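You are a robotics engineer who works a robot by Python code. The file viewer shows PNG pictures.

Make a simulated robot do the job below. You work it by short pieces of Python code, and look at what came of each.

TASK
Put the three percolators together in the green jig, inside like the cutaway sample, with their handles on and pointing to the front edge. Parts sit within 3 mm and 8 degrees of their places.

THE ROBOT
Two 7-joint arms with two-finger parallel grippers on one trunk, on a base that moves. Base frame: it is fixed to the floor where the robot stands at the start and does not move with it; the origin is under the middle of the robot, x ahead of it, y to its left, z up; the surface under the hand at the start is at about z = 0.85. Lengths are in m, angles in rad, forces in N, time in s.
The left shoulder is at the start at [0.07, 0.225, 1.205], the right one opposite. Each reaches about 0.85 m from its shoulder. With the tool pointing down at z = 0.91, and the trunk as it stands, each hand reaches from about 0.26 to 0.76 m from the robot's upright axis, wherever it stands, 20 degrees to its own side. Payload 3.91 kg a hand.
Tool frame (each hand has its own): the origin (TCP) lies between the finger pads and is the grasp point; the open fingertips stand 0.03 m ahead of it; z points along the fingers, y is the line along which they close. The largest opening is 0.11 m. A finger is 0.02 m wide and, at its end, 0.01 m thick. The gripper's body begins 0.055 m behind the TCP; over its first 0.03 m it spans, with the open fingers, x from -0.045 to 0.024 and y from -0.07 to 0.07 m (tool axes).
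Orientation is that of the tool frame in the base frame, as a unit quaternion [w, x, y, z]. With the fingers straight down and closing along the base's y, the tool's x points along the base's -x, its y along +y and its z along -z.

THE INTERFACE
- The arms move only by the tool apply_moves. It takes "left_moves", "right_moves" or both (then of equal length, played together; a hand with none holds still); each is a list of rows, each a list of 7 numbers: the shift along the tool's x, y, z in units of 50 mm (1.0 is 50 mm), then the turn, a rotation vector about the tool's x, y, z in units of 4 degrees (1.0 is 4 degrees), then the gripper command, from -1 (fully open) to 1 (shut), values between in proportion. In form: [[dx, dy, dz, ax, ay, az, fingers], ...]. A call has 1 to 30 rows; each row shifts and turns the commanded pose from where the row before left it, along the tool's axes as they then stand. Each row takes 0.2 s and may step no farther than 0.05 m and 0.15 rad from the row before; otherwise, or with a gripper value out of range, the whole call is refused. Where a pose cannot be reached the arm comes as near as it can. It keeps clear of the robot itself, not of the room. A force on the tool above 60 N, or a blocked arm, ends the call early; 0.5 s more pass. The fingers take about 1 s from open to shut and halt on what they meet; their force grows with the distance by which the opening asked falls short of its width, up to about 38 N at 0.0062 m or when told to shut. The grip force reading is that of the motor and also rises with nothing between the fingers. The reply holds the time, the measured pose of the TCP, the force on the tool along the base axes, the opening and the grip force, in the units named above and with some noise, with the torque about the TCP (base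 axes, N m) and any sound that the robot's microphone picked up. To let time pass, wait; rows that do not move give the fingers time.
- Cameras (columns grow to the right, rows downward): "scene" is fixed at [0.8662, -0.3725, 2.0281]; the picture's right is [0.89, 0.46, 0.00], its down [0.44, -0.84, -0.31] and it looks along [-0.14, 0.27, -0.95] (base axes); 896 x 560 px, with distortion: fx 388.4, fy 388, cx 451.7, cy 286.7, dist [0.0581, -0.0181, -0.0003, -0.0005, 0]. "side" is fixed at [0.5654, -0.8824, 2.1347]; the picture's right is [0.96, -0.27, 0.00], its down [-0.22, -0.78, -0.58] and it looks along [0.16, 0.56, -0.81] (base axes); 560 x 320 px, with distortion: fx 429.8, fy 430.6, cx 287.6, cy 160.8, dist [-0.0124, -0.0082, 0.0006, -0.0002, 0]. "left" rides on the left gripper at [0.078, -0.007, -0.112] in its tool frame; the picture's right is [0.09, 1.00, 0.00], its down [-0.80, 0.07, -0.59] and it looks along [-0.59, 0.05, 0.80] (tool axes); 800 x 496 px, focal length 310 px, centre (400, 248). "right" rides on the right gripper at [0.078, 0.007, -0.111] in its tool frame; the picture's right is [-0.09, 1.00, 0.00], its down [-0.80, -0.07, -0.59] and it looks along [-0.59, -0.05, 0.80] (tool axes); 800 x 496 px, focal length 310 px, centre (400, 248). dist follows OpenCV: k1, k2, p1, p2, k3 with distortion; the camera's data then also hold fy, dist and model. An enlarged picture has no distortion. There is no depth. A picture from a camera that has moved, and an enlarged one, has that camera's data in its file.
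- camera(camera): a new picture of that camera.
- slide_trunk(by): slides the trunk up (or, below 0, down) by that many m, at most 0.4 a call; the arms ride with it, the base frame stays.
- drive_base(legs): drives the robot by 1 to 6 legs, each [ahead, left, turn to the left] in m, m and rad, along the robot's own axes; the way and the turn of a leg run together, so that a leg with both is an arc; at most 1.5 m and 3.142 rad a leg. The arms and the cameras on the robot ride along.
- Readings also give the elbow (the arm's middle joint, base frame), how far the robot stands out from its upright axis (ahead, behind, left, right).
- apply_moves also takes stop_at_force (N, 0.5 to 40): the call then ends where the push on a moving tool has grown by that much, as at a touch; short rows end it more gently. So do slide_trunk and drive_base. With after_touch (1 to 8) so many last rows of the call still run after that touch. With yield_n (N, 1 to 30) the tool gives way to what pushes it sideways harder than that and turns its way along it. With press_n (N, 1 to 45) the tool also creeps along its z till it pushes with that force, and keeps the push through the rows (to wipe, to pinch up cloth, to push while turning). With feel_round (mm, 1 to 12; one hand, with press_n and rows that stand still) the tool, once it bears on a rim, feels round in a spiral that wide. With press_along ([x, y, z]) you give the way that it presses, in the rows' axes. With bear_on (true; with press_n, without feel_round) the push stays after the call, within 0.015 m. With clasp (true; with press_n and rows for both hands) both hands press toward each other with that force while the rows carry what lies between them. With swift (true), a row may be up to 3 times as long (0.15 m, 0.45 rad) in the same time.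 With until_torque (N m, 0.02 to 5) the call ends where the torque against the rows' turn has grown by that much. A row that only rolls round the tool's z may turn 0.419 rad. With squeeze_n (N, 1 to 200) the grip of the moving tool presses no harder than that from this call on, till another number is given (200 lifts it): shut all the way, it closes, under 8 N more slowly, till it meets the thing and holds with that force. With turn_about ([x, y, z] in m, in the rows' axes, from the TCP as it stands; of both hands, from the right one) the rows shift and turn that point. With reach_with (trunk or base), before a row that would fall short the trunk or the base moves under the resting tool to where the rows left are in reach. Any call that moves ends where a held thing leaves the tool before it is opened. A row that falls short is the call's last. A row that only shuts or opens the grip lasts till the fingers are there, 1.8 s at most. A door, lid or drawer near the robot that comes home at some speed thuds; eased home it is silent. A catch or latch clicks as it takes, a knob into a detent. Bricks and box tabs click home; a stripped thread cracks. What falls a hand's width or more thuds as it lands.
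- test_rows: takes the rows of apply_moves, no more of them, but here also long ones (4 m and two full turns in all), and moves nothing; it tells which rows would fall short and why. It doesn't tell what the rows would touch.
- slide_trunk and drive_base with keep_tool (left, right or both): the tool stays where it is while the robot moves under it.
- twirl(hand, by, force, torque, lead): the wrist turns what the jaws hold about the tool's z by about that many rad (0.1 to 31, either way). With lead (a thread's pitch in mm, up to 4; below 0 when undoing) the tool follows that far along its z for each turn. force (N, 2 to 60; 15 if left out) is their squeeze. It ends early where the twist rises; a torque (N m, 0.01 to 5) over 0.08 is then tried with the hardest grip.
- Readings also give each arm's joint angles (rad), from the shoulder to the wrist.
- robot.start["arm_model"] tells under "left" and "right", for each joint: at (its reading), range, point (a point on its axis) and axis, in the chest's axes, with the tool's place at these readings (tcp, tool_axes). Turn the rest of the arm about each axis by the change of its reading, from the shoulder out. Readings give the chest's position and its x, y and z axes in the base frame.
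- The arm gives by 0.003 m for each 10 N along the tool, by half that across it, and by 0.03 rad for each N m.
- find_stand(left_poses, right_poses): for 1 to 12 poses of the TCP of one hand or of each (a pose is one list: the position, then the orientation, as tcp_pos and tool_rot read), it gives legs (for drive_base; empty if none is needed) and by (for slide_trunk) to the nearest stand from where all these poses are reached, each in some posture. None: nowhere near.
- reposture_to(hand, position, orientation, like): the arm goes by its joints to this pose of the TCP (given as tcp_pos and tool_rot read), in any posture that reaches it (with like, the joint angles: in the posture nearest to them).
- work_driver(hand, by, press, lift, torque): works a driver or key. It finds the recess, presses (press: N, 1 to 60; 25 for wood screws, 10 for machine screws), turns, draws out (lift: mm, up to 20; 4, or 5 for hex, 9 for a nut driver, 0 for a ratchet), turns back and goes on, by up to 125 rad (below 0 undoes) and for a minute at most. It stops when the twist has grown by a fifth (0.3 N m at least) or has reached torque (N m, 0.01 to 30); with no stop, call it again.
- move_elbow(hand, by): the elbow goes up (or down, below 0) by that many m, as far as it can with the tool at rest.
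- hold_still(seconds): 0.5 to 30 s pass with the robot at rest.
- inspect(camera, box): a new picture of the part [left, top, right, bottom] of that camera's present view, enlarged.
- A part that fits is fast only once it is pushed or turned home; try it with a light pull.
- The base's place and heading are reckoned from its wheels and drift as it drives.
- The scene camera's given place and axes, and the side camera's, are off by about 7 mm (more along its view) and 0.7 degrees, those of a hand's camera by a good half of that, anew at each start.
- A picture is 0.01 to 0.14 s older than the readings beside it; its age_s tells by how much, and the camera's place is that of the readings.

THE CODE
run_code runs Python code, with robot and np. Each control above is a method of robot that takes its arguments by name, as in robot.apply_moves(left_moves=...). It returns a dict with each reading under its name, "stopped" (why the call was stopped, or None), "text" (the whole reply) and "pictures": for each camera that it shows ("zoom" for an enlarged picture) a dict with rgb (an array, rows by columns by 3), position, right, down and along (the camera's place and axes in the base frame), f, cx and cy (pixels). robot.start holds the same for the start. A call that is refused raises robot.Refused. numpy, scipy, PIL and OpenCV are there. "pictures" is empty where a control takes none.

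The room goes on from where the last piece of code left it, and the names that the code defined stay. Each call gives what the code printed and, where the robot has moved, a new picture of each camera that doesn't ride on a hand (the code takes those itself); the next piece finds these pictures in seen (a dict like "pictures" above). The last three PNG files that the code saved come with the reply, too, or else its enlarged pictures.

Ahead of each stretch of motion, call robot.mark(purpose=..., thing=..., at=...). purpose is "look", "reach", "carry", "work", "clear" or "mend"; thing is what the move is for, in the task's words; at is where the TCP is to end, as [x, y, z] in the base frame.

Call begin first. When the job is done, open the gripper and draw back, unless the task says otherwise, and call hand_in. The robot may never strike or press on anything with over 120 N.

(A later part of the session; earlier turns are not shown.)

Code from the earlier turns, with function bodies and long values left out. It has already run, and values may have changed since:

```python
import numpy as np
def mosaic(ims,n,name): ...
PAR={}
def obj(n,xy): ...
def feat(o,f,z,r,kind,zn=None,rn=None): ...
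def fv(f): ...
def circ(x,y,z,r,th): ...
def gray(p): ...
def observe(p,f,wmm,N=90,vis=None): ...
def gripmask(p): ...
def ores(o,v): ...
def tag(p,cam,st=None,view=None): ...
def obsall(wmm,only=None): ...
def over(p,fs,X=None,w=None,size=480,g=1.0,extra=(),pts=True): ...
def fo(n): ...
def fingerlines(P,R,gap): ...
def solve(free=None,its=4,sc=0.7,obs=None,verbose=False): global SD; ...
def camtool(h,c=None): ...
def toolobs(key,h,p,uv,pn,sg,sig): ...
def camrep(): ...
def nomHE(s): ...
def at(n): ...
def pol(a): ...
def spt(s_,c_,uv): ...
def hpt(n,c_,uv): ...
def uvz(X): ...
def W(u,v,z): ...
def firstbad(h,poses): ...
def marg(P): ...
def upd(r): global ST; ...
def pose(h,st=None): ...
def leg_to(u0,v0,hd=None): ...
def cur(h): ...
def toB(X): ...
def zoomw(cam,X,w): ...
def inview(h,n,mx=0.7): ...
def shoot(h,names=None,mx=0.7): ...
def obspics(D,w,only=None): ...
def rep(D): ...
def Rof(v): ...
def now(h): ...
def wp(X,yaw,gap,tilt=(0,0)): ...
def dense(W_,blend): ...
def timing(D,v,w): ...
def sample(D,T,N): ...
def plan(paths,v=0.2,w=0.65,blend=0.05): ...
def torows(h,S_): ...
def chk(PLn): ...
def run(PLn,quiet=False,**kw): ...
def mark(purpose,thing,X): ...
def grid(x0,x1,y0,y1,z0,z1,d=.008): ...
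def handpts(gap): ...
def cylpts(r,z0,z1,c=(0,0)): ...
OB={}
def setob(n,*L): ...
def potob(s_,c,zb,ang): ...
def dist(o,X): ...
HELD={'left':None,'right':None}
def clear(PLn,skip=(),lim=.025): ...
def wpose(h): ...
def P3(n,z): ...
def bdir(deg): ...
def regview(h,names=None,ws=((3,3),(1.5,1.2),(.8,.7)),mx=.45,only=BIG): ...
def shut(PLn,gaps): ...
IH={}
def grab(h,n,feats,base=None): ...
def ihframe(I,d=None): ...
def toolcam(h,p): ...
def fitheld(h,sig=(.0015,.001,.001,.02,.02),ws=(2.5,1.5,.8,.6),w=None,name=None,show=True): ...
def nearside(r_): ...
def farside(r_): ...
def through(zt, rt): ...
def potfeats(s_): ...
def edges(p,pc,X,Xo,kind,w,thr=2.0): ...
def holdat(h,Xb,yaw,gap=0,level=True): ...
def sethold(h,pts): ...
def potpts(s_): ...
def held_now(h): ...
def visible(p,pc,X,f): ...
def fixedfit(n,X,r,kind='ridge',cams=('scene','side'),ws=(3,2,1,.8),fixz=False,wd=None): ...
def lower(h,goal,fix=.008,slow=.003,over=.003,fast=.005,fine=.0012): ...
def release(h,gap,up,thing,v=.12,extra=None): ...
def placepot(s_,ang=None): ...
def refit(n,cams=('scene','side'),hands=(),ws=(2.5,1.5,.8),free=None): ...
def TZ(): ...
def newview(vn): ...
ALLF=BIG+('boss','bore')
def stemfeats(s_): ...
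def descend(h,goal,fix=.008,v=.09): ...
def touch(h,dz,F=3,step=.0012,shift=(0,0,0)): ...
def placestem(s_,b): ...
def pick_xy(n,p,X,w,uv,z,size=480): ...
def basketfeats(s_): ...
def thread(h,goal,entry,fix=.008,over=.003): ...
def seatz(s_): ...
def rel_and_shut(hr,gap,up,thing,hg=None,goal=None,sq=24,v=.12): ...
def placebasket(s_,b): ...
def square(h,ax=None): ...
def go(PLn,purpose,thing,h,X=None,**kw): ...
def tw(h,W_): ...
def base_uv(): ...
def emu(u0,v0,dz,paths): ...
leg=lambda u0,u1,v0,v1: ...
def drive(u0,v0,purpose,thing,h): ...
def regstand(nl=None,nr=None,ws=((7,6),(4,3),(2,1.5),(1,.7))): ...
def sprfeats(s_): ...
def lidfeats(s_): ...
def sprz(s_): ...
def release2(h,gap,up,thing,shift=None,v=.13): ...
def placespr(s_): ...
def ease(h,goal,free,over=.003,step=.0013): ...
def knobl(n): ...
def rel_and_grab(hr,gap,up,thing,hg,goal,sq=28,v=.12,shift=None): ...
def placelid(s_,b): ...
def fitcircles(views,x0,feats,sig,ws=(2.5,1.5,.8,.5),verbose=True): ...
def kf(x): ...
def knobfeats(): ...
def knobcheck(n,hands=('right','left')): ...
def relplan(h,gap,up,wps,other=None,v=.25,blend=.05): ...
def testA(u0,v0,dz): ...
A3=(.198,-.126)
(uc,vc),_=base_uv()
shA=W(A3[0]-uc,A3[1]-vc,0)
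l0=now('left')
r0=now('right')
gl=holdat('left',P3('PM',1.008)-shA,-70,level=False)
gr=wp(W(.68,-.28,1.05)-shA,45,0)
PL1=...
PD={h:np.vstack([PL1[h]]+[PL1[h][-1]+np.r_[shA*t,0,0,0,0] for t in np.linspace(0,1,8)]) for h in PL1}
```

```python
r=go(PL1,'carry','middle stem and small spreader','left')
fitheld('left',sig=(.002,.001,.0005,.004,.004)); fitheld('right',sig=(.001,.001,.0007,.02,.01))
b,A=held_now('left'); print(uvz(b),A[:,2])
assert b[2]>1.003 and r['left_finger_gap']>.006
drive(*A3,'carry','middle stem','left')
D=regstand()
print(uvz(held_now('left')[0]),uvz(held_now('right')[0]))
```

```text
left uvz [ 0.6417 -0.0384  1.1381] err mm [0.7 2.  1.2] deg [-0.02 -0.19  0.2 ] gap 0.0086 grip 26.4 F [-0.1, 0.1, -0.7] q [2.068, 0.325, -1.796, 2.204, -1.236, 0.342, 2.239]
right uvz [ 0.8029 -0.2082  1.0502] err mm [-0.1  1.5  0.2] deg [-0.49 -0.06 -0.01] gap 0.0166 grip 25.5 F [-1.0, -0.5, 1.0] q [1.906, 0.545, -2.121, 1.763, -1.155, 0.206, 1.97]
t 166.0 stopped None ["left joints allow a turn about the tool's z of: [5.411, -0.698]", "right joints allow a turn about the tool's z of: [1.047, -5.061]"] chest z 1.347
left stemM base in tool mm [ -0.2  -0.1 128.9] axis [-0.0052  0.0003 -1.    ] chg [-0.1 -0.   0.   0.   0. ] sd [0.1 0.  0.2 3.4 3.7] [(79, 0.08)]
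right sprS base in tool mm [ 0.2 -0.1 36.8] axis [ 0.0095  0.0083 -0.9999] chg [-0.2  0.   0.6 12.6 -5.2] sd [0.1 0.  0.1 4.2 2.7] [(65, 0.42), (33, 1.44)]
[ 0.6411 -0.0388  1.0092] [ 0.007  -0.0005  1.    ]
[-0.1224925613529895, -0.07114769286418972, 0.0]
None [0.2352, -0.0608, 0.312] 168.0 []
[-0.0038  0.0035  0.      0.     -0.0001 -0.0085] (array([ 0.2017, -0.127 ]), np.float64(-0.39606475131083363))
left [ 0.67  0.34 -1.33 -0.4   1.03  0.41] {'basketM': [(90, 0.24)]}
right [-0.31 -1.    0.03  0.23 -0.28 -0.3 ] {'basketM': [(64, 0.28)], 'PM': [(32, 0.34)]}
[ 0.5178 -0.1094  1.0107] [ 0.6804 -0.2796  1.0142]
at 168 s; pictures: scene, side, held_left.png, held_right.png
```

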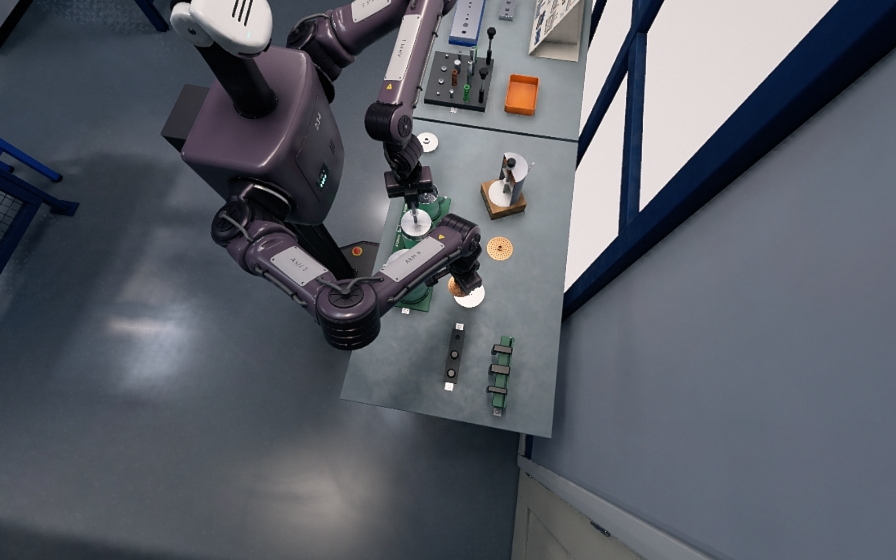

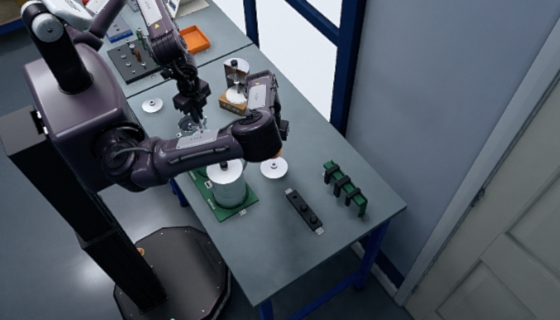

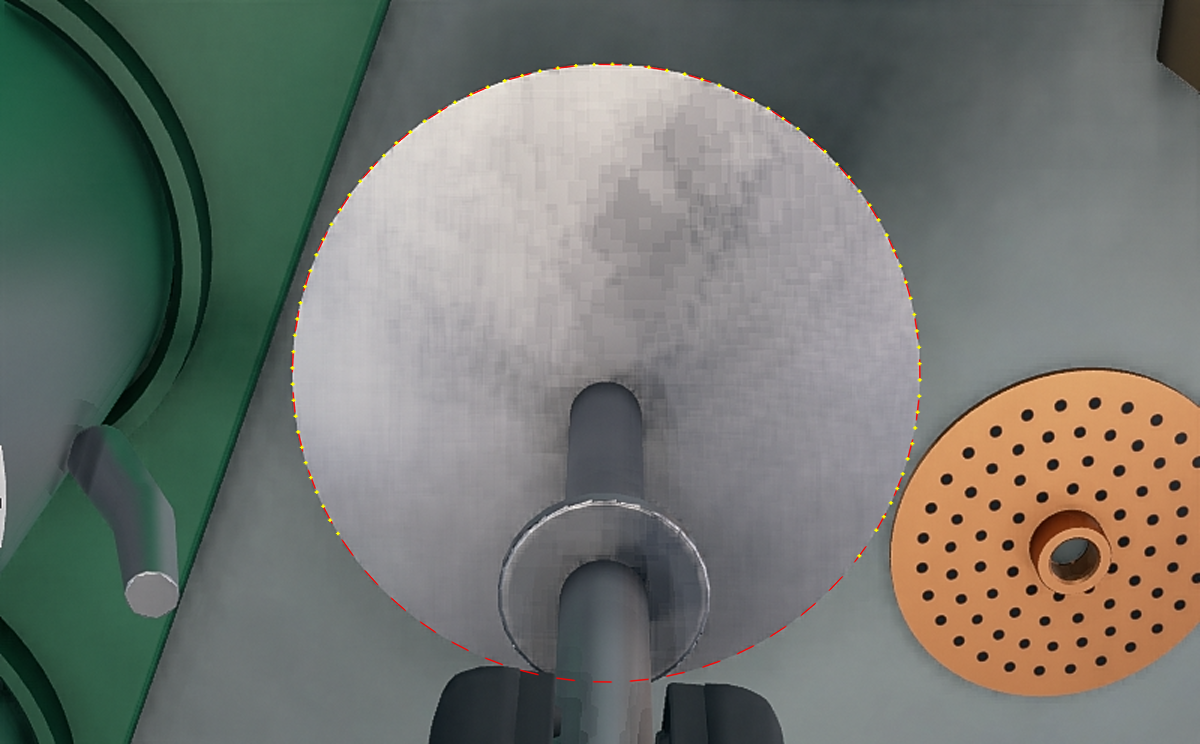

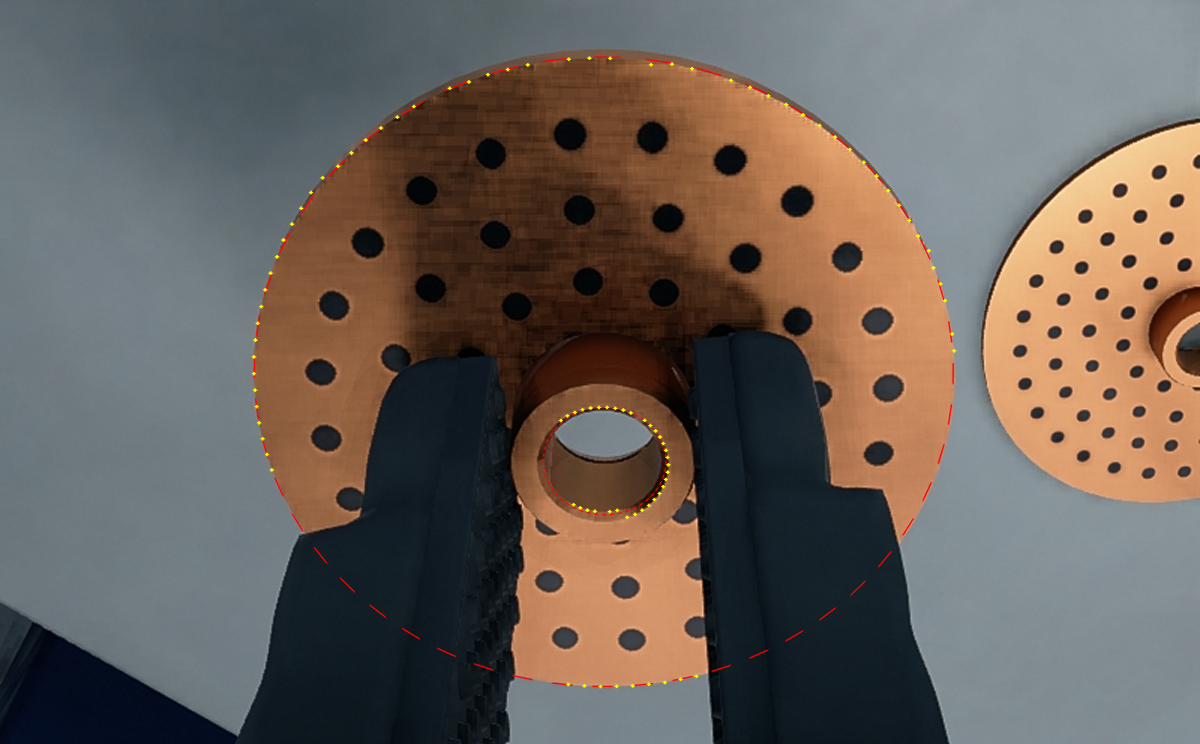

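```python
D=regstand(['basketM','PM','DL','lidM','sprM'],['basketM','PM','sprM','PS'],ws=((2,1.5),(1,.7)))
square('right')
b,A=held_now('left'); print('foot off',(uvz(b-P3('PM',PAR['PM.rim.z']))*1e3).round(1),A[:,2].round(4))
th=np.linspace(0,2*np.pi,73)
mosaic([over(zoomw('left',P3('PM',.99),.16),fo('PM'),P3('PM',.99),.15,700,.7,extra=[circ(b[0],b[1],b[2]+.002,.044,th)]),over(zoomw('right',P3('PM',.99),.16),fo('PM'),P3('PM',.99),.15,700,.7,extra=[circ(b[0],b[1],b[2]+.002,.044,th)])],2,'a1.png')
```

```text
[-0.0039  0.004  -0.      0.     -0.0001 -0.0092] (array([ 0.2017, -0.1266]), np.float64(-0.43395551217664224))
left [ 0.83  0.05 -0.55 -0.87  1.5   0.48] {'basketM': [(90, 0.44)], 'PM': [(35, 0.15)], 'DL': [(16, 0.11)], 'lidM': [(35, 0.52)], 'sprM': [(59, 0.08)]}
right [-0.05 -1.2   0.15 -0.37 -0.99 -0.65] {'basketM': [(64, 0.27)], 'PM': [(32, 0.26)], 'sprM': [], 'PS': [(8, 0.02)]}
foot off [ 0.1  1.4 19.6] [ 0.0045 -0.0034  1.    ]
at 168 s; pictures: a1.png
```

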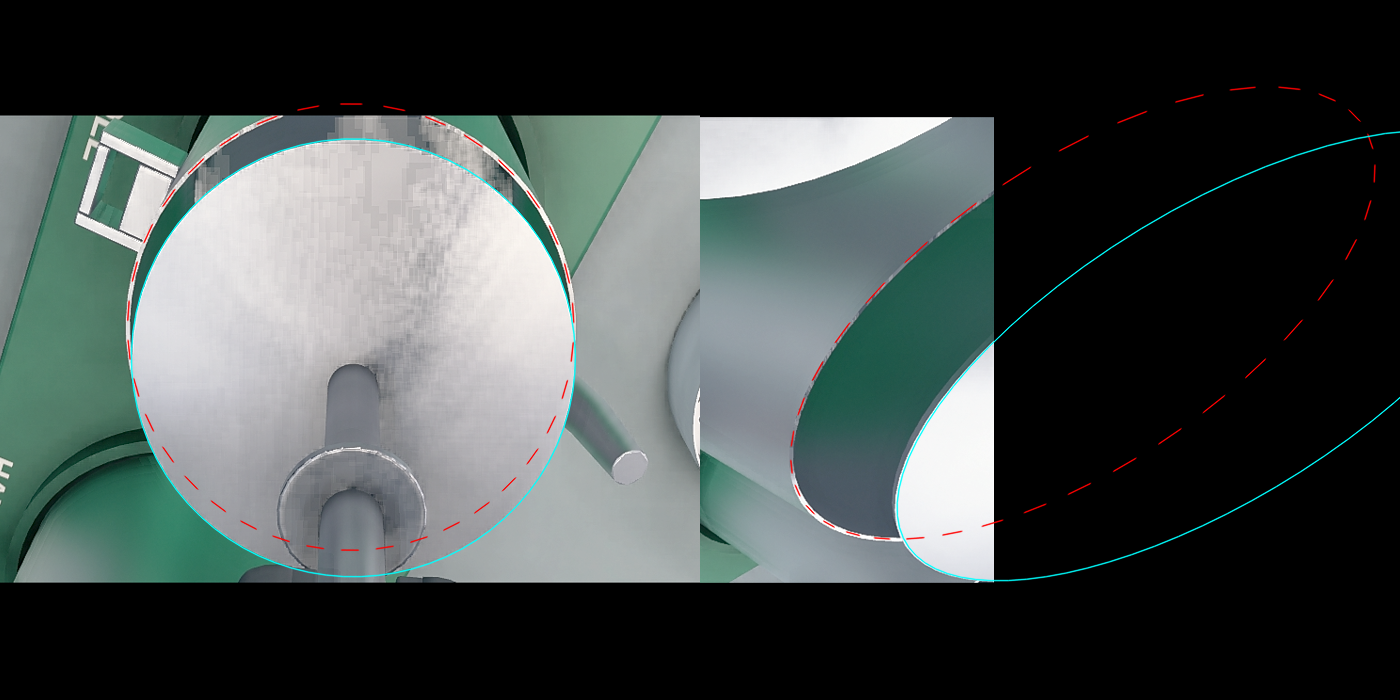

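```python
gl=holdat('left',P3('PM',PAR['floor.z']+.003+.005),-70)
PL1=descend('left',gl,fix=.01); clear(PL1,skip=('PM',))
r=go(PL1,'carry','middle stem','left')
D=regview('left',['PM','basketM','DL'])
fitheld('left',sig=(.001,.001,.0003,.002,.002),show=False)
b,A=held_now('left'); print('foot off',(uvz(b-P3('PM',PAR['floor.z']+.003))*1e3).round(1),A[:,2].round(4))
mosaic([over(zoomw('left',P3('PM',.95),.2),fo('PM'),P3('PM',.95),.18,800,.7,extra=[circ(b[0],b[1],b[2]+.002,.044,th)])],1,'a1.png')
```

```text
left near: {'held-jig': '-5mm@12', 'held-table': '18mm@12'}
hand-hand 0.114
left uvz [ 0.5176 -0.1091  0.9967] err mm [-0.1  0.8 -1. ] deg [-0.06 -0.32  0.21] gap 0.0086 grip 26.6 F [0.1, 0.5, -0.2] q [1.773, 0.211, -2.063, 2.084, -1.077, -0.042, 2.166]
t 170.6 stopped None ["left joints allow a turn about the tool's z of: [4.538, -0.873]"] chest z 1.3472
left view [ 0.29  0.36 -0.77 -0.26  1.33  0.71] {'PM': [(38, 0.21)], 'basketM': [(90, 0.27)], 'DL': []}
left stemM base in tool mm [  2.3  -0.7 128.7] axis [-0.0049 -0.     -1.    ] chg [ 2.5 -0.7 -0.2 -0.4 -0.3] sd [0.1 0.1 0.3 2.  2. ] [(33, 0.42)]
foot off [-1.7  2.7  5. ] [0.0019 0.0048 1.    ]
at 171 s; pictures: scene, side, a1.png
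```

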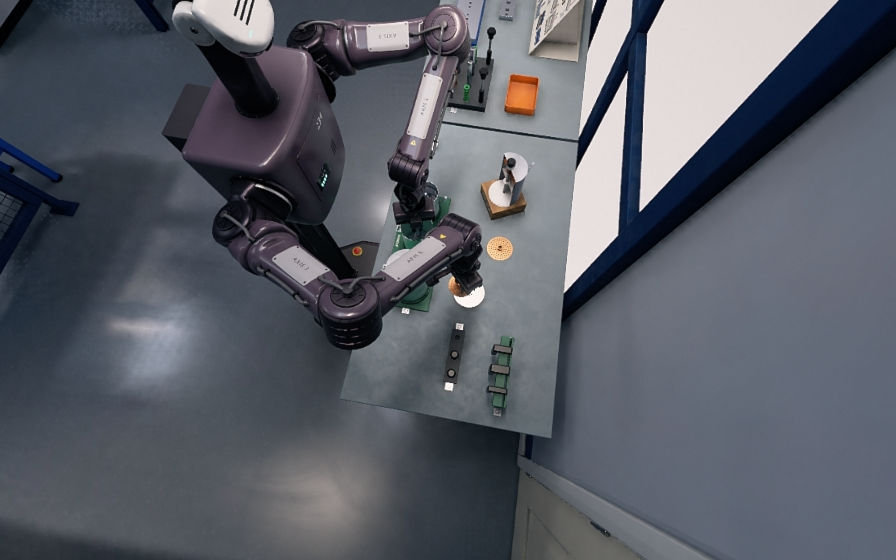

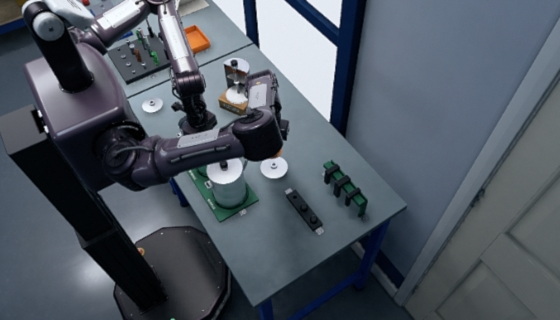

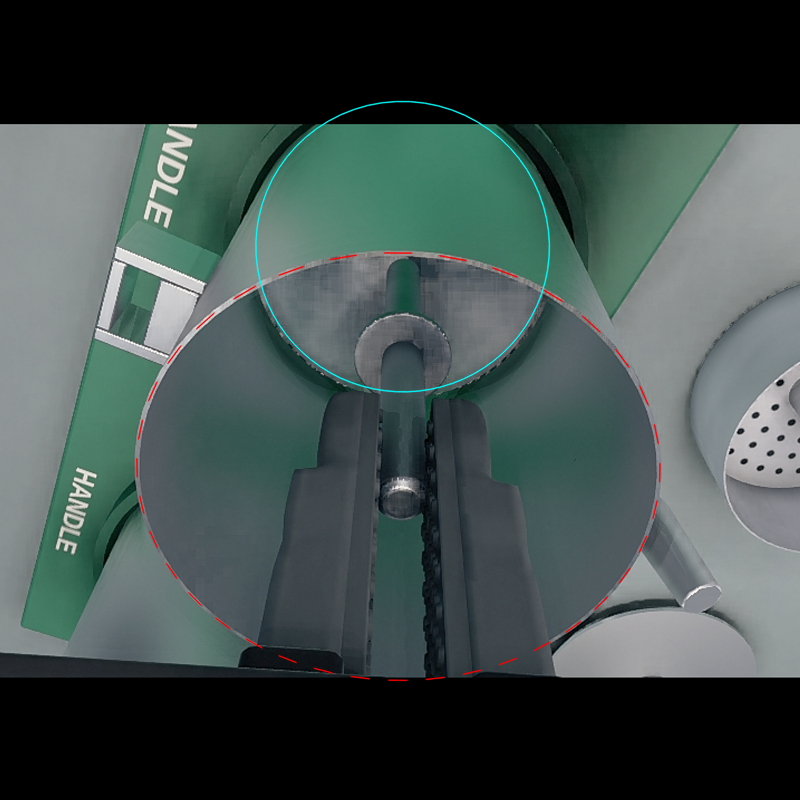

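```python
I=IH['left']; I['d']=np.zeros(5); I['o']=np.array([-.0002,-.0001,.1289])
b,A=held_now('left'); print('foot off',(uvz(b-P3('PM',PAR['floor.z']+.003))*1e3).round(1),A[:,2].round(4))
def hc(h,z,r):
    b,A=held_now(h); return b+circ(0,0,z,r,th)@A.T
mosaic([over(zoomw('left',P3('PM',.93),.12),fo('PM'),P3('PM',.935),.1,900,.7,extra=[hc('left',.002,.044),hc('left',PAR['stemM.collar.z']-TZ(),.0116),hc('left',PAR['stemM.top.z']-TZ(),.0035)])],1,'a1.png')
```

```text
foot off [-0.3  0.6  4.8] [0.0024 0.0048 1.    ]
at 171 s; pictures: a1.png
```

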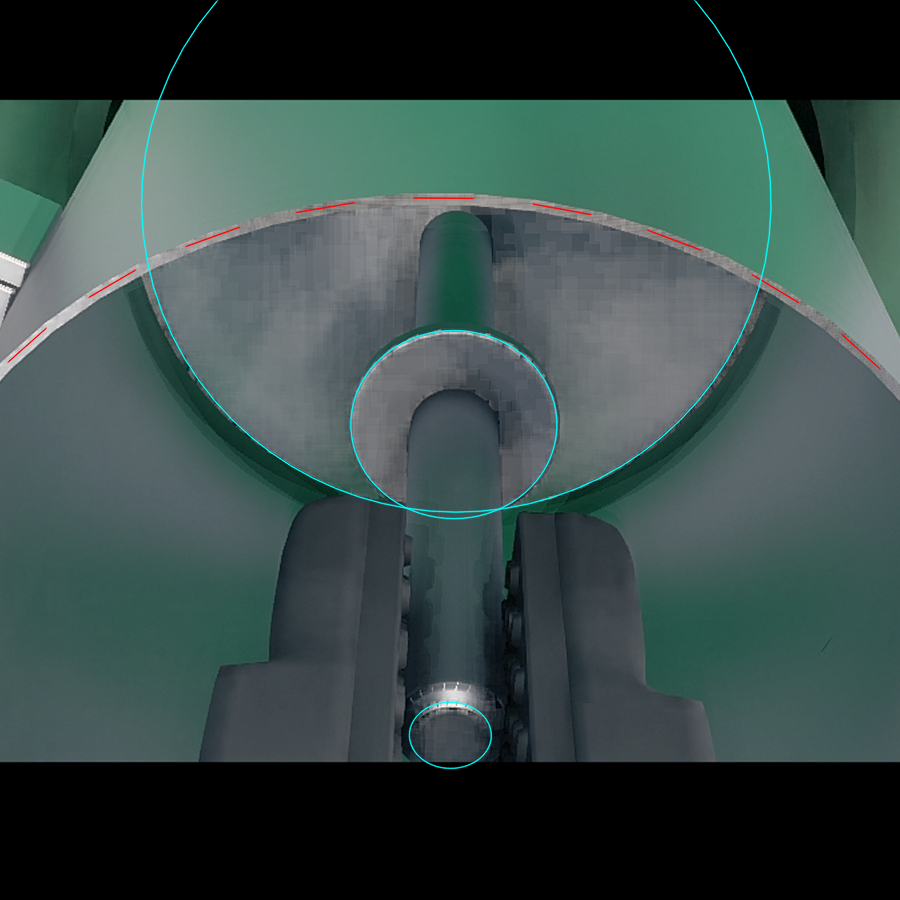

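```python
mark('carry','middle stem',holdat('left',P3('PM',PAR['floor.z']+.003),-70))
r=touch('left',.008,F=3,shift=W(.0003,-.0006,0))
D=regview('left',['PM','basketM'])
b,A=held_now('left'); print('foot off',(uvz(b-P3('PM',PAR['floor.z']+.003))*1e3).round(1),A[:,2].round(4))
mosaic([over(zoomw('left',P3('PM',.93),.12),fo('PM'),P3('PM',.935),.1,700,.7,extra=[hc('left',.002,.044),hc('left',PAR['stemM.collar.z']-TZ(),.0116),hc('left',PAR['stemM.top.z']-TZ(),.0035)])],1,'a1.png')
```

```text
left uvz [ 0.518  -0.1105  0.993 ] err mm [-0.2 -1.1  3.9] deg [-0.07 -0.01  0.02] gap 0.0086 grip 26.7 F [0.4, 0.2, -0.4] q [1.761, 0.206, -2.07, 2.072, -1.072, -0.051, 2.161]
t 172.5 stopped stopped in row 7 (left hand): the force on the tool changed by as much as was asked; the commanded pose now lies on the row's line, as far along as the tool got ["left joints allow a turn about the tool's z of: [4.538, -0.873]", "stopped in row 7 (left hand): the force on the tool changed by as much as was asked; the commanded pose now lies on the row's line, as far along as the tool got"] chest z 1.3472
left view [ 0.96 -0.52  0.2   0.37  1.38 -0.12] {'PM': [(35, 0.18)], 'basketM': [(90, 0.31)]}
foot off [ 0.8 -0.2 -0.2] [0.0022 0.0041 1.    ]
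at 173 s; pictures: scene, side, a1.png
```

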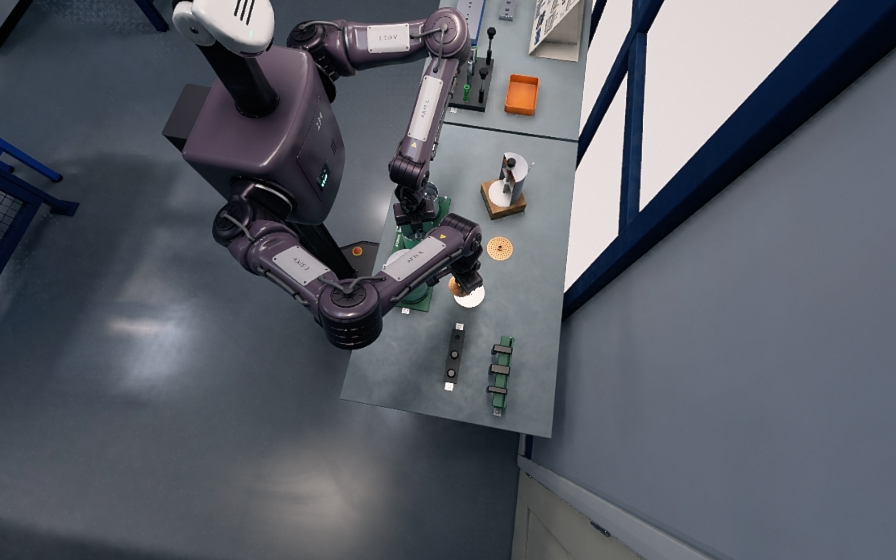

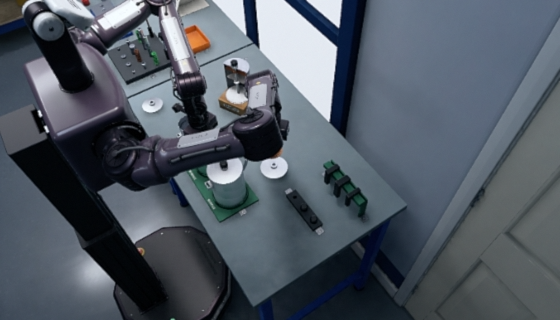

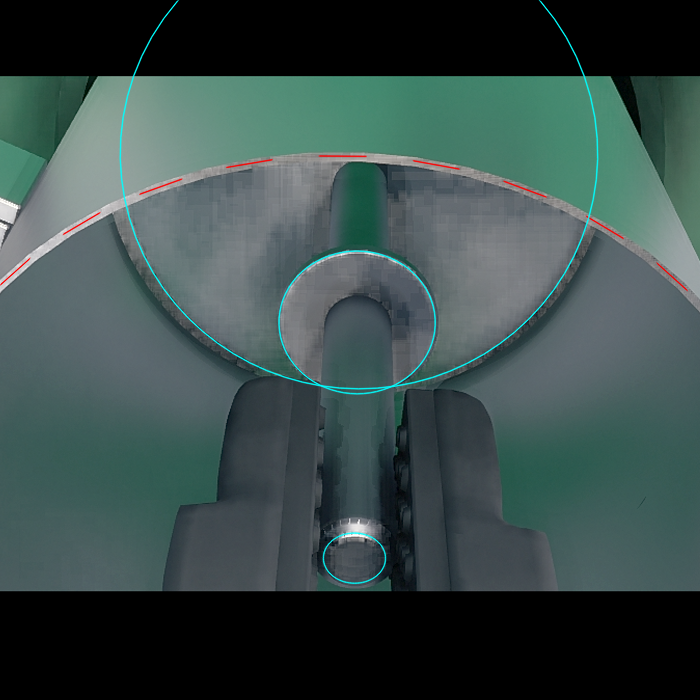

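```python
bM,_=held_now('left'); r=release2('left',.026,.05,'middle stem'); placestem('M',bM)
D=regview('left',['PM','basketM'])
p=zoomw('left',P3('TM',PAR['TM.top.z']),.05)
mosaic([over(p,fo('TM'),P3('TM',PAR['TM.top.z']),.03,600,.7)],1,'a1.png')
gl=wp(P3('lidS',.955),-50,.046); gr=holdat('right',P3('TS',.984),60)
PL1=plan({'left':[wp(W(.505,.05,1.06),-64,.04),wp(W(.47,.25,1.03),-54,.046),gl],'right':[wp(W(.62,-.09,1.06),52,0),wp(W(.535,.005,1.045),58,0),gr]},v=.22,blend=.03)
clear(PL1); chk(PL1)
```

```text
left uvz [ 0.5187 -0.1108  1.0406] err mm [-0.2 -1.  -1.9] deg [-0.01 -0.01  0.14] gap 0.0258 grip 0.2 F [0.1, -0.9, -0.4] q [1.85, 0.25, -1.969, 2.135, -1.147, 0.058, 2.197]
t 174.6 stopped None ["left joints allow a turn about the tool's z of: [5.411, -0.873]"] chest z 1.3472
left view [ 0.99  0.09 -0.23 -0.9   0.83  0.72] {'PM': [(59, 0.23)], 'basketM': [(90, 0.45)]}
left near: {'hand-PM': '20mm@0'}
right near: {'held-PS': '14mm@13', 'hand-PS': '21mm@13'}
hand-hand 0.118
{'left': 13, 'right': 13} every row is in reach
at 175 s; pictures: scene, side, a1.png
```

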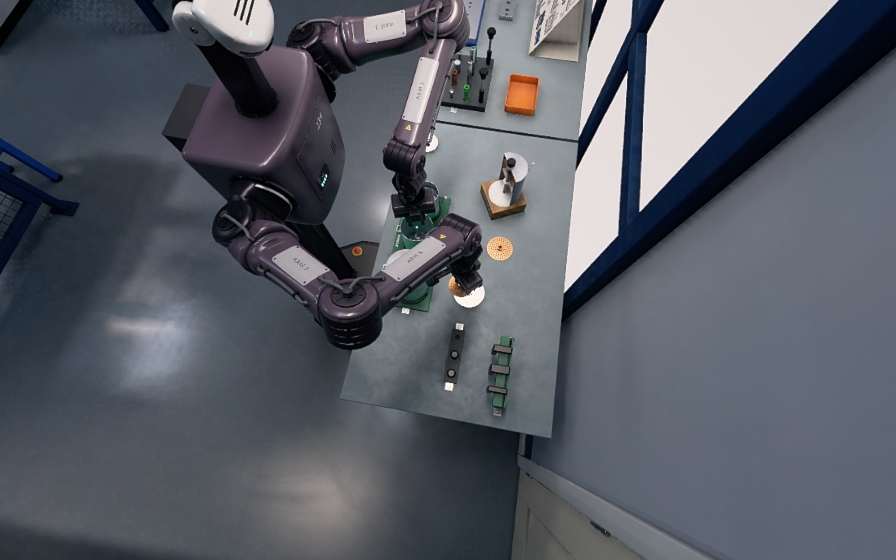

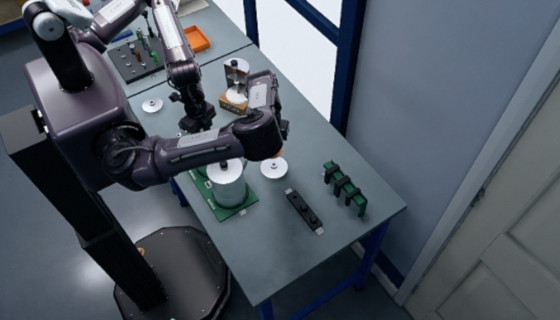

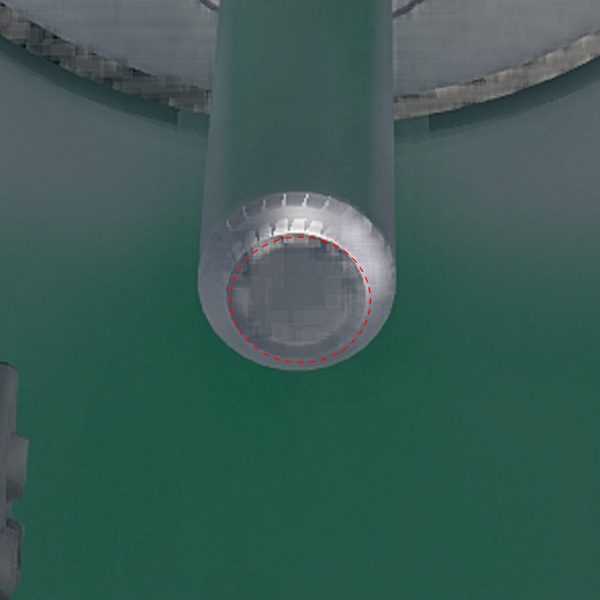

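```python
r=go(PL1,'carry','small spreader','right')
D=regview('left',['lidS','PS'],only=ALLF); D2=regview('right',['PS','PM','basketM'])
fitheld('right',sig=(.001,.001,.0005,.004,.004),show=False)
b,A=held_now('right'); print('spr off',(uvz(b-P3('TS',PAR['TS.top.z']))*1e3).round(1),A[:,2].round(4), 'pot-tip',(uvz(P3('PS',0)-P3('TS',0))*1e3).round(1))
ex=[hc('right',.0025,.0344),hc('right',.0126,.0058),hc('right',0,.0058)]
mosaic([over(zoomw('right',P3('PS',.97),.13),fo('PS')+fo('TS')+fo('BS'),P3('PS',.975),.11,600,.7,extra=ex),over(zoomw('left',P3('PS',.97),.13),fo('PS')+fo('TS'),P3('PS',.975),.11,600,.7,extra=ex),over(D['lidS'],fo('lidS'),None,None,600,.7)],3,'a1.png')
```

```text
left uvz [0.4595 0.2888 0.9571] err mm [-2.5 -0.7  2.1] deg [-0.04  0.1  -0.3 ] gap 0.0457 grip 0.0 F [0.0, -0.1, -0.3] q [1.508, 1.803, -2.023, 2.162, -1.119, -0.271, 0.997]
right uvz [0.5171 0.017  1.02  ] err mm [-1.9 -2.1 -0.8] deg [-0.23 -0.2  -0.08] gap 0.0166 grip 24.7 F [0.3, -0.5, -0.3] q [1.721, -0.291, -1.908, 1.571, -1.199, 0.147, 2.386]
t 178.6 stopped None ["left joints allow a turn about the tool's z of: [4.014, -1.92]", "right joints allow a turn about the tool's z of: [0.698, -0.873]"] chest z 1.3507
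left view [ 0.53  1.77 -1.46  0.82  0.42  0.22] {'lidS': [(75, 0.41), (40, 0.68), (71, 0.68)], 'PS': []}
right view [-1.54  0.78  0.71 -1.93 -1.37  1.08] {'PS': [(39, 0.3)], 'PM': [(29, 0.3)], 'basketM': [(90, 0.39)]}
right sprS base in tool mm [ 0.4 -0.  36.6] axis [ 0.0079  0.0038 -1.    ] chg [ 0.2  0.1 -0.2  3.8  1.5] sd [0.1 0.  0.1 2.7 2.2] [(69, 0.51), (27, 0.85)]
spr off [ 0.2 -2.3 18.6] [-0.0058  0.0041  1.    ] pot-tip [0.  0.2 0. ]
at 179 s; pictures: scene, side, a1.png
```

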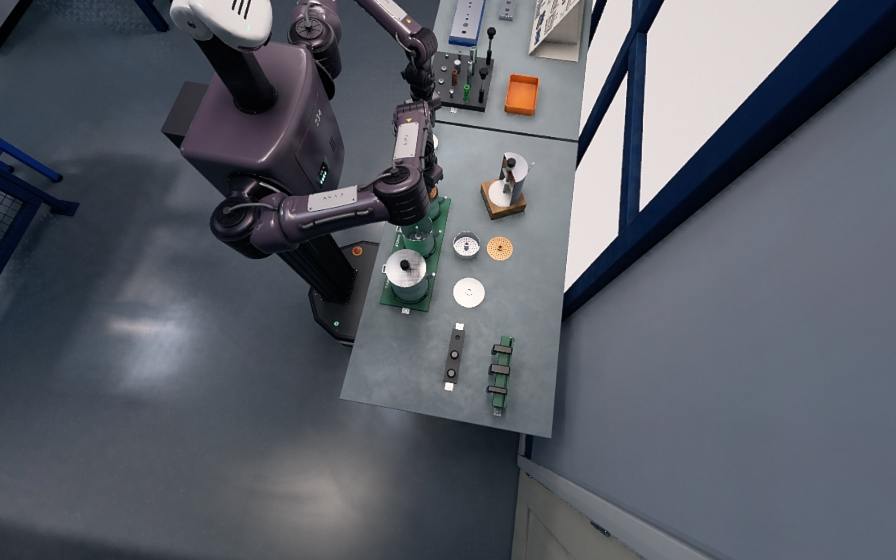

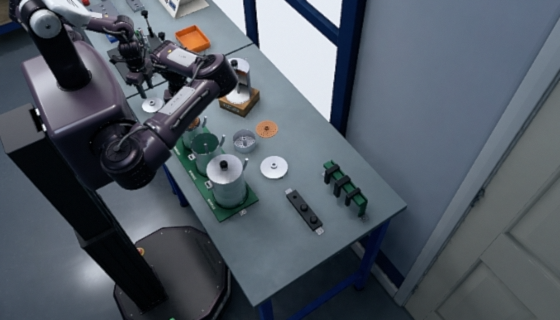

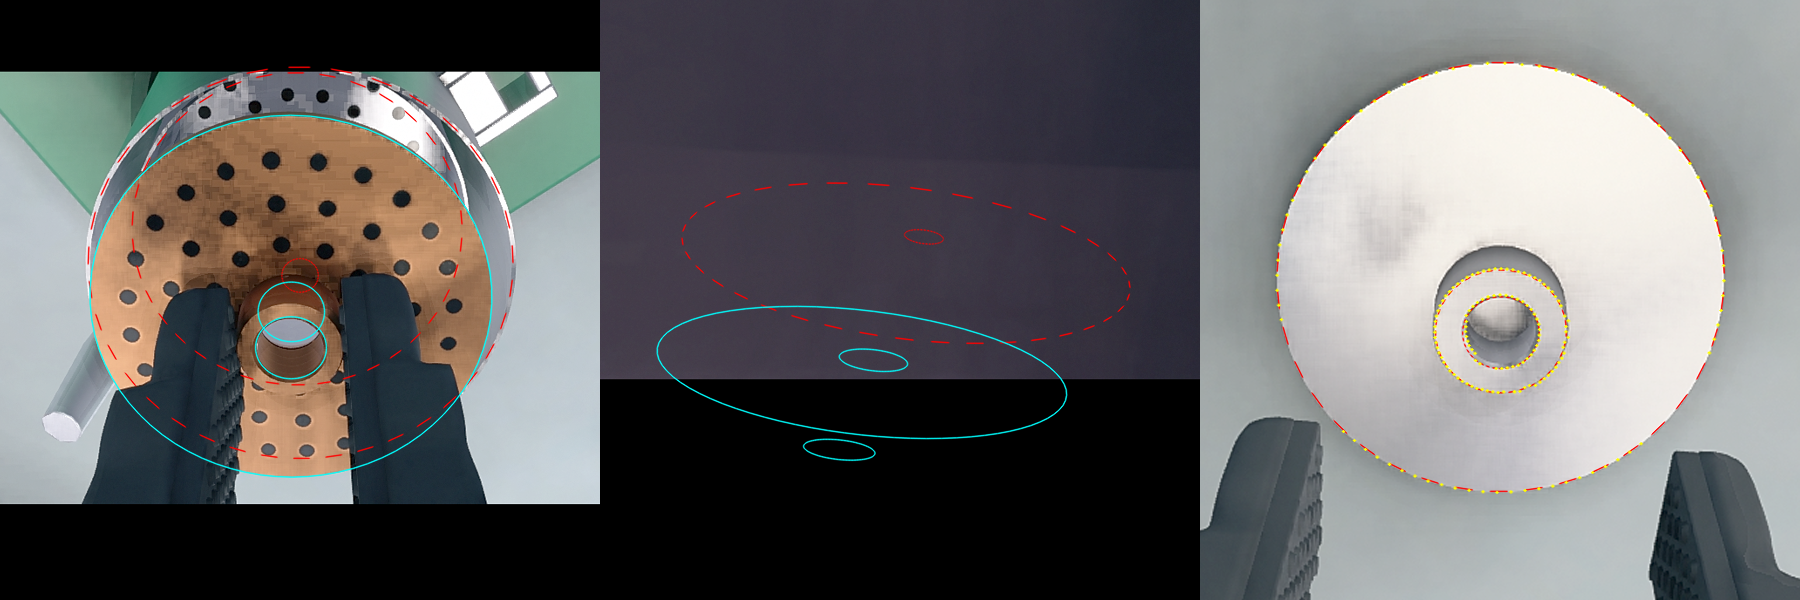

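```python
gr=holdat('right',P3('TS',sprz('S')),60)
PL1=thread('right',gr,entry=.0186,fix=.01,over=.003); print(len(PL1['right']))
r=go(PL1,'carry','small spreader','right',X=gr,stop_at_force=4)
D2=regview('right',['PS','PM','basketM'])
fitheld('right',sig=(.001,.001,.0005,.004,.004),show=False)
b,A=held_now('right'); print('spr off',(uvz(b-P3('PS',sprz('S')))*1e3).round(1),A[:,2].round(4))
ex=[hc('right',.0025,.0344),hc('right',.0126,.0058)]
mosaic([over(zoomw('right',P3('PS',.96),.13),fo('PS')+fo('TS'),P3('PS',.96),.11,800,.7,extra=ex)],1,'a1.png')
```

```text
17
right uvz [0.5184 0.0201 0.9852] err mm [-0.8  1.   3.2] deg [0.33 0.04 0.06] gap 0.0166 grip 25.4 F [0.3, -0.5, 0.5] q [1.662, -0.319, -1.984, 1.522, -1.133, 0.11, 2.36]
t 182.5 stopped stopped in row 17 (right hand): the force on the tool changed by as much as was asked; the commanded pose now lies on the row's line, as far along as the tool got ["right joints allow a turn about the tool's z of: [0.698, -0.524]", "stopped in row 17 (right hand): the force on the tool changed by as much as was asked; the commanded pose now lies on the row's line, as far along as the tool got"] chest z 1.351
right view [-1.19 -0.62  0.53 -1.37 -3.09 -1.61] {'PS': [(40, 1.6)], 'PM': [(24, 0.16)], 'basketM': [(90, 0.27)]}
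right sprS base in tool mm [ 0.6  0.1 36.1] axis [ 0.0063  0.0038 -1.    ] chg [ 0.2  0.1 -0.5  0.   1.6] sd [0.1 0.  0.2 2.9 2.4] [(66, 0.97), (30, 1.11)]
spr off [ 0.3 -0.3  0. ] [-0.0022  0.0005  1.    ]
at 182 s; pictures: scene, side, a1.png
```

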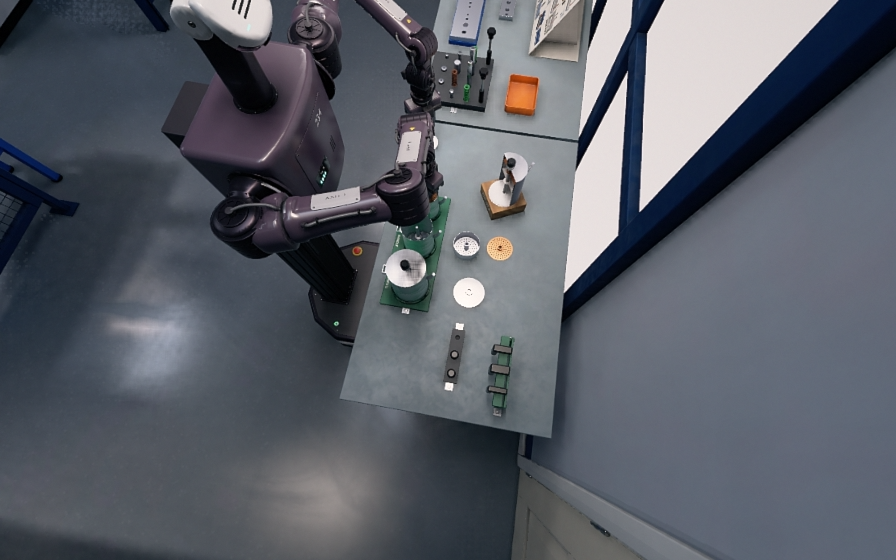

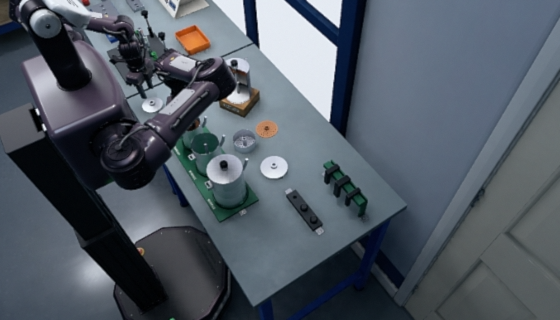

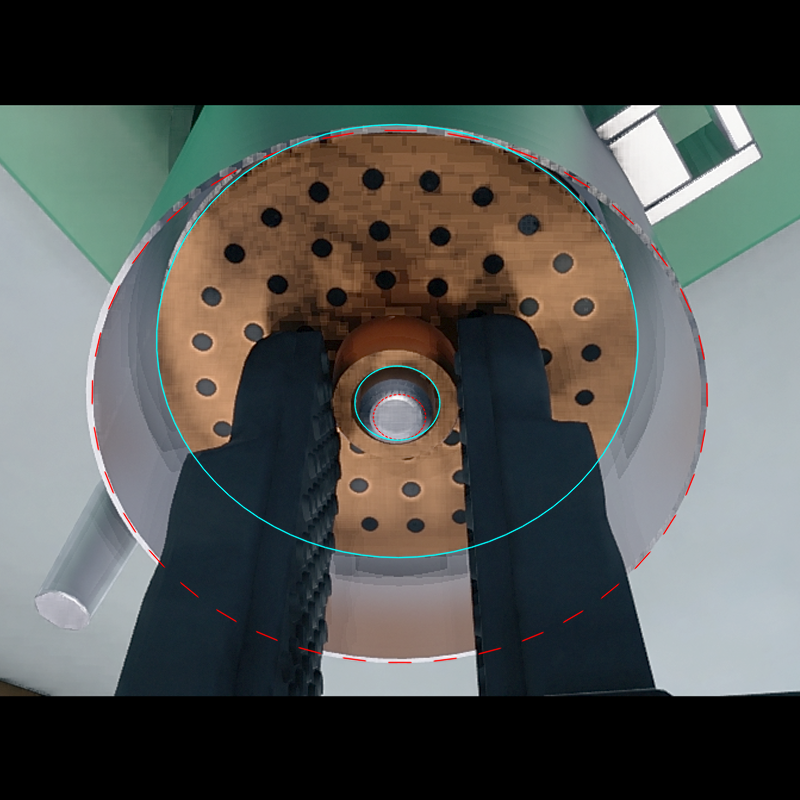

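```python
gl=wp(P3('lidS',PAR['lidb.z']+.022),-50,.046)
print((uvz(now('left')[:3]-gl[:3])*1e3).round(1))
r=rel_and_grab('right',.026,.045,'small spreader','left',gl,sq=28); placespr('S')
D=regview('left',['lidS'],only=ALLF); D2=regview('right',['PS','PM','basketM'])
grab('left','lidS',lidfeats('S')); print((IH['left']['o']*1e3).round(1),IH['left']['A'][:,2].round(4))
mosaic([over(zoomw('right',P3('PS',.96),.13),fo('PS')+fo('TS')+fo('SS'),P3('PS',.96),.11,800,.7),over(D['lidS'],fo('lidS'),None,None,800,.7)],2,'a1.png')
```

```text
[-2.4 -0.4 61.7]
right uvz [0.5178 0.0202 1.0296] err mm [-1.9  1.   0. ] deg [ 0.15 -0.12  0.07] gap 0.0259 grip 0.1 F [-0.7, -0.7, -0.3] q [1.737, -0.284, -1.885, 1.581, -1.211, 0.159, 2.379]
left uvz [0.4606 0.2887 0.8958] err mm [-1.5 -0.8  0.5] deg [ 0.01  0.06 -0.19] gap 0.0225 grip 22.0 F [0.8, 0.4, -1.4] q [1.395, 1.649, -2.147, 2.023, -0.862, -0.293, 0.963]
t 186.3 stopped None ["left joints allow a turn about the tool's z of: [3.84, -1.92]", "right joints allow a turn about the tool's z of: [0.698, -1.047]"] chest z 1.351
left view [ 1.31  1.12 -0.8  -0.11  0.49  0.12] {'lidS': [(47, 0.24), (29, 0.86), (42, 0.74)]}
right view [-1.4  -0.07 -0.64 -0.79 -1.86  2.41] {'PS': [(58, 0.28)], 'PM': [(28, 0.12)], 'basketM': [(90, 0.3)]}
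[ 0.1  0.1 46.5] [-0.0023  0.0031 -1.    ]
at 186 s; pictures: scene, side, a1.png
```

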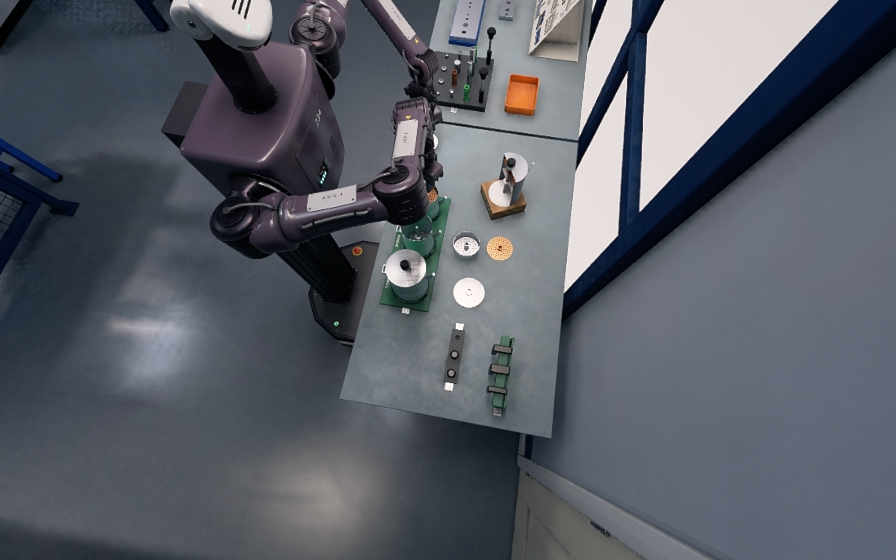

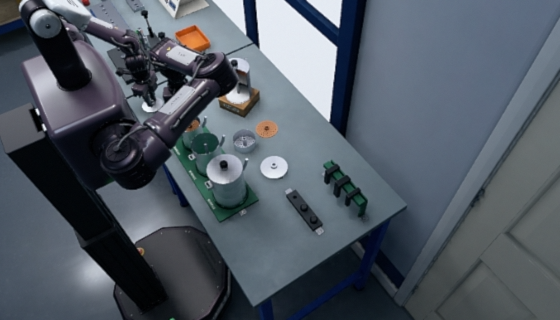

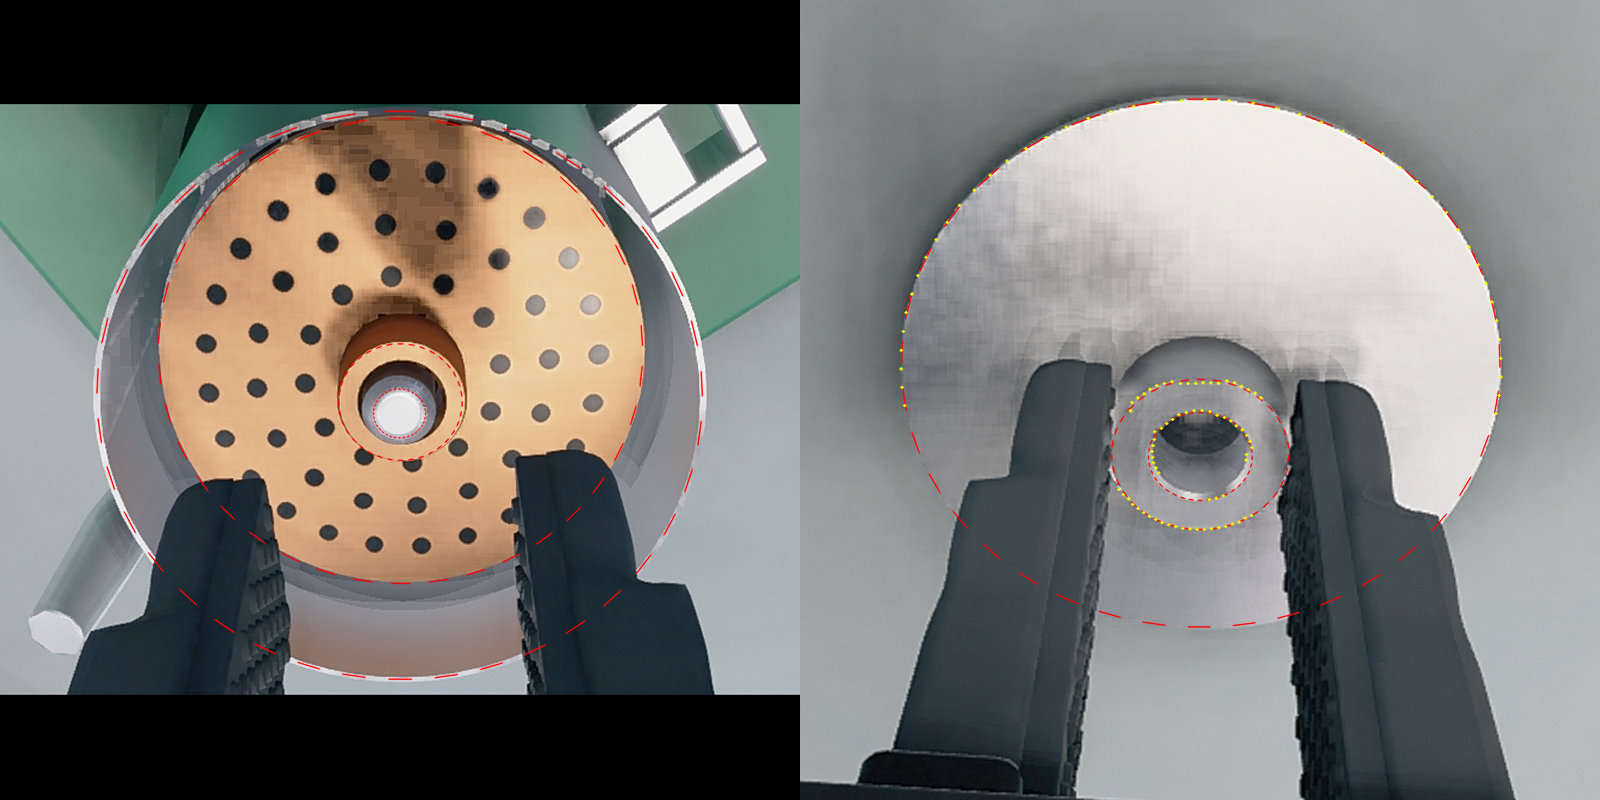

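```python
sethold('left',cylpts(.0415,0,.008))
def posclear(h,s,held=False):
    X=handpts(max(s[6],0)); X=X if not held else np.vstack([X,HELD[h]]); X=X@Rof(s).T+s[:3]
    d={n:min(dist(o,X).min() for o in L) for n,L in OB.items()}; return {n:int(x*1e3) for n,x in d.items() if x<.035}
for y in (10,30,50,70,90): print(y,posclear('right',wp(P3('basketM',PAR['basketM.tube.z']+.0135),y,.032)))
for y in (-10,-30,-50,-70): print(y,posclear('left',wp(P3('sprM',PAR['spr.z']+.033),y,.04)))
for y in (10,30,50,70,90): print(y,posclear('right',wp(P3('lidM',PAR['lidb.z']+.022),y,.046)))
```

```text
10 {'basketM': -20, 'table': 23, 'PM': 9}
30 {'basketM': -20, 'table': 23, 'PM': 9}
50 {'basketM': -20, 'table': 23, 'PM': 15}
70 {'basketM': -20, 'table': 23, 'PM': 9}
90 {'basketM': -20, 'table': 23, 'PM': 8}
-10 {'sprM': 2, 'table': 5}
-30 {'sprM': 2, 'table': 5}
-50 {'basketM': 31, 'sprM': 2, 'table': 5}
-70 {'basketM': 30, 'sprM': 2, 'sample': 20, 'table': 5}
10 {'lidM': 3, 'table': 14, 'PL': -6, 'DL': 22}
30 {'lidM': 3, 'table': 14, 'PL': 8, 'DL': 27}
50 {'lidM': 3, 'table': 14, 'PL': 31}
70 {'lidM': 3, 'table': 14, 'PL': 29}
90 {'lidM': 3, 'table': 14, 'PL': 32}
at 186 s; pictures: none, as the robot has not moved
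```

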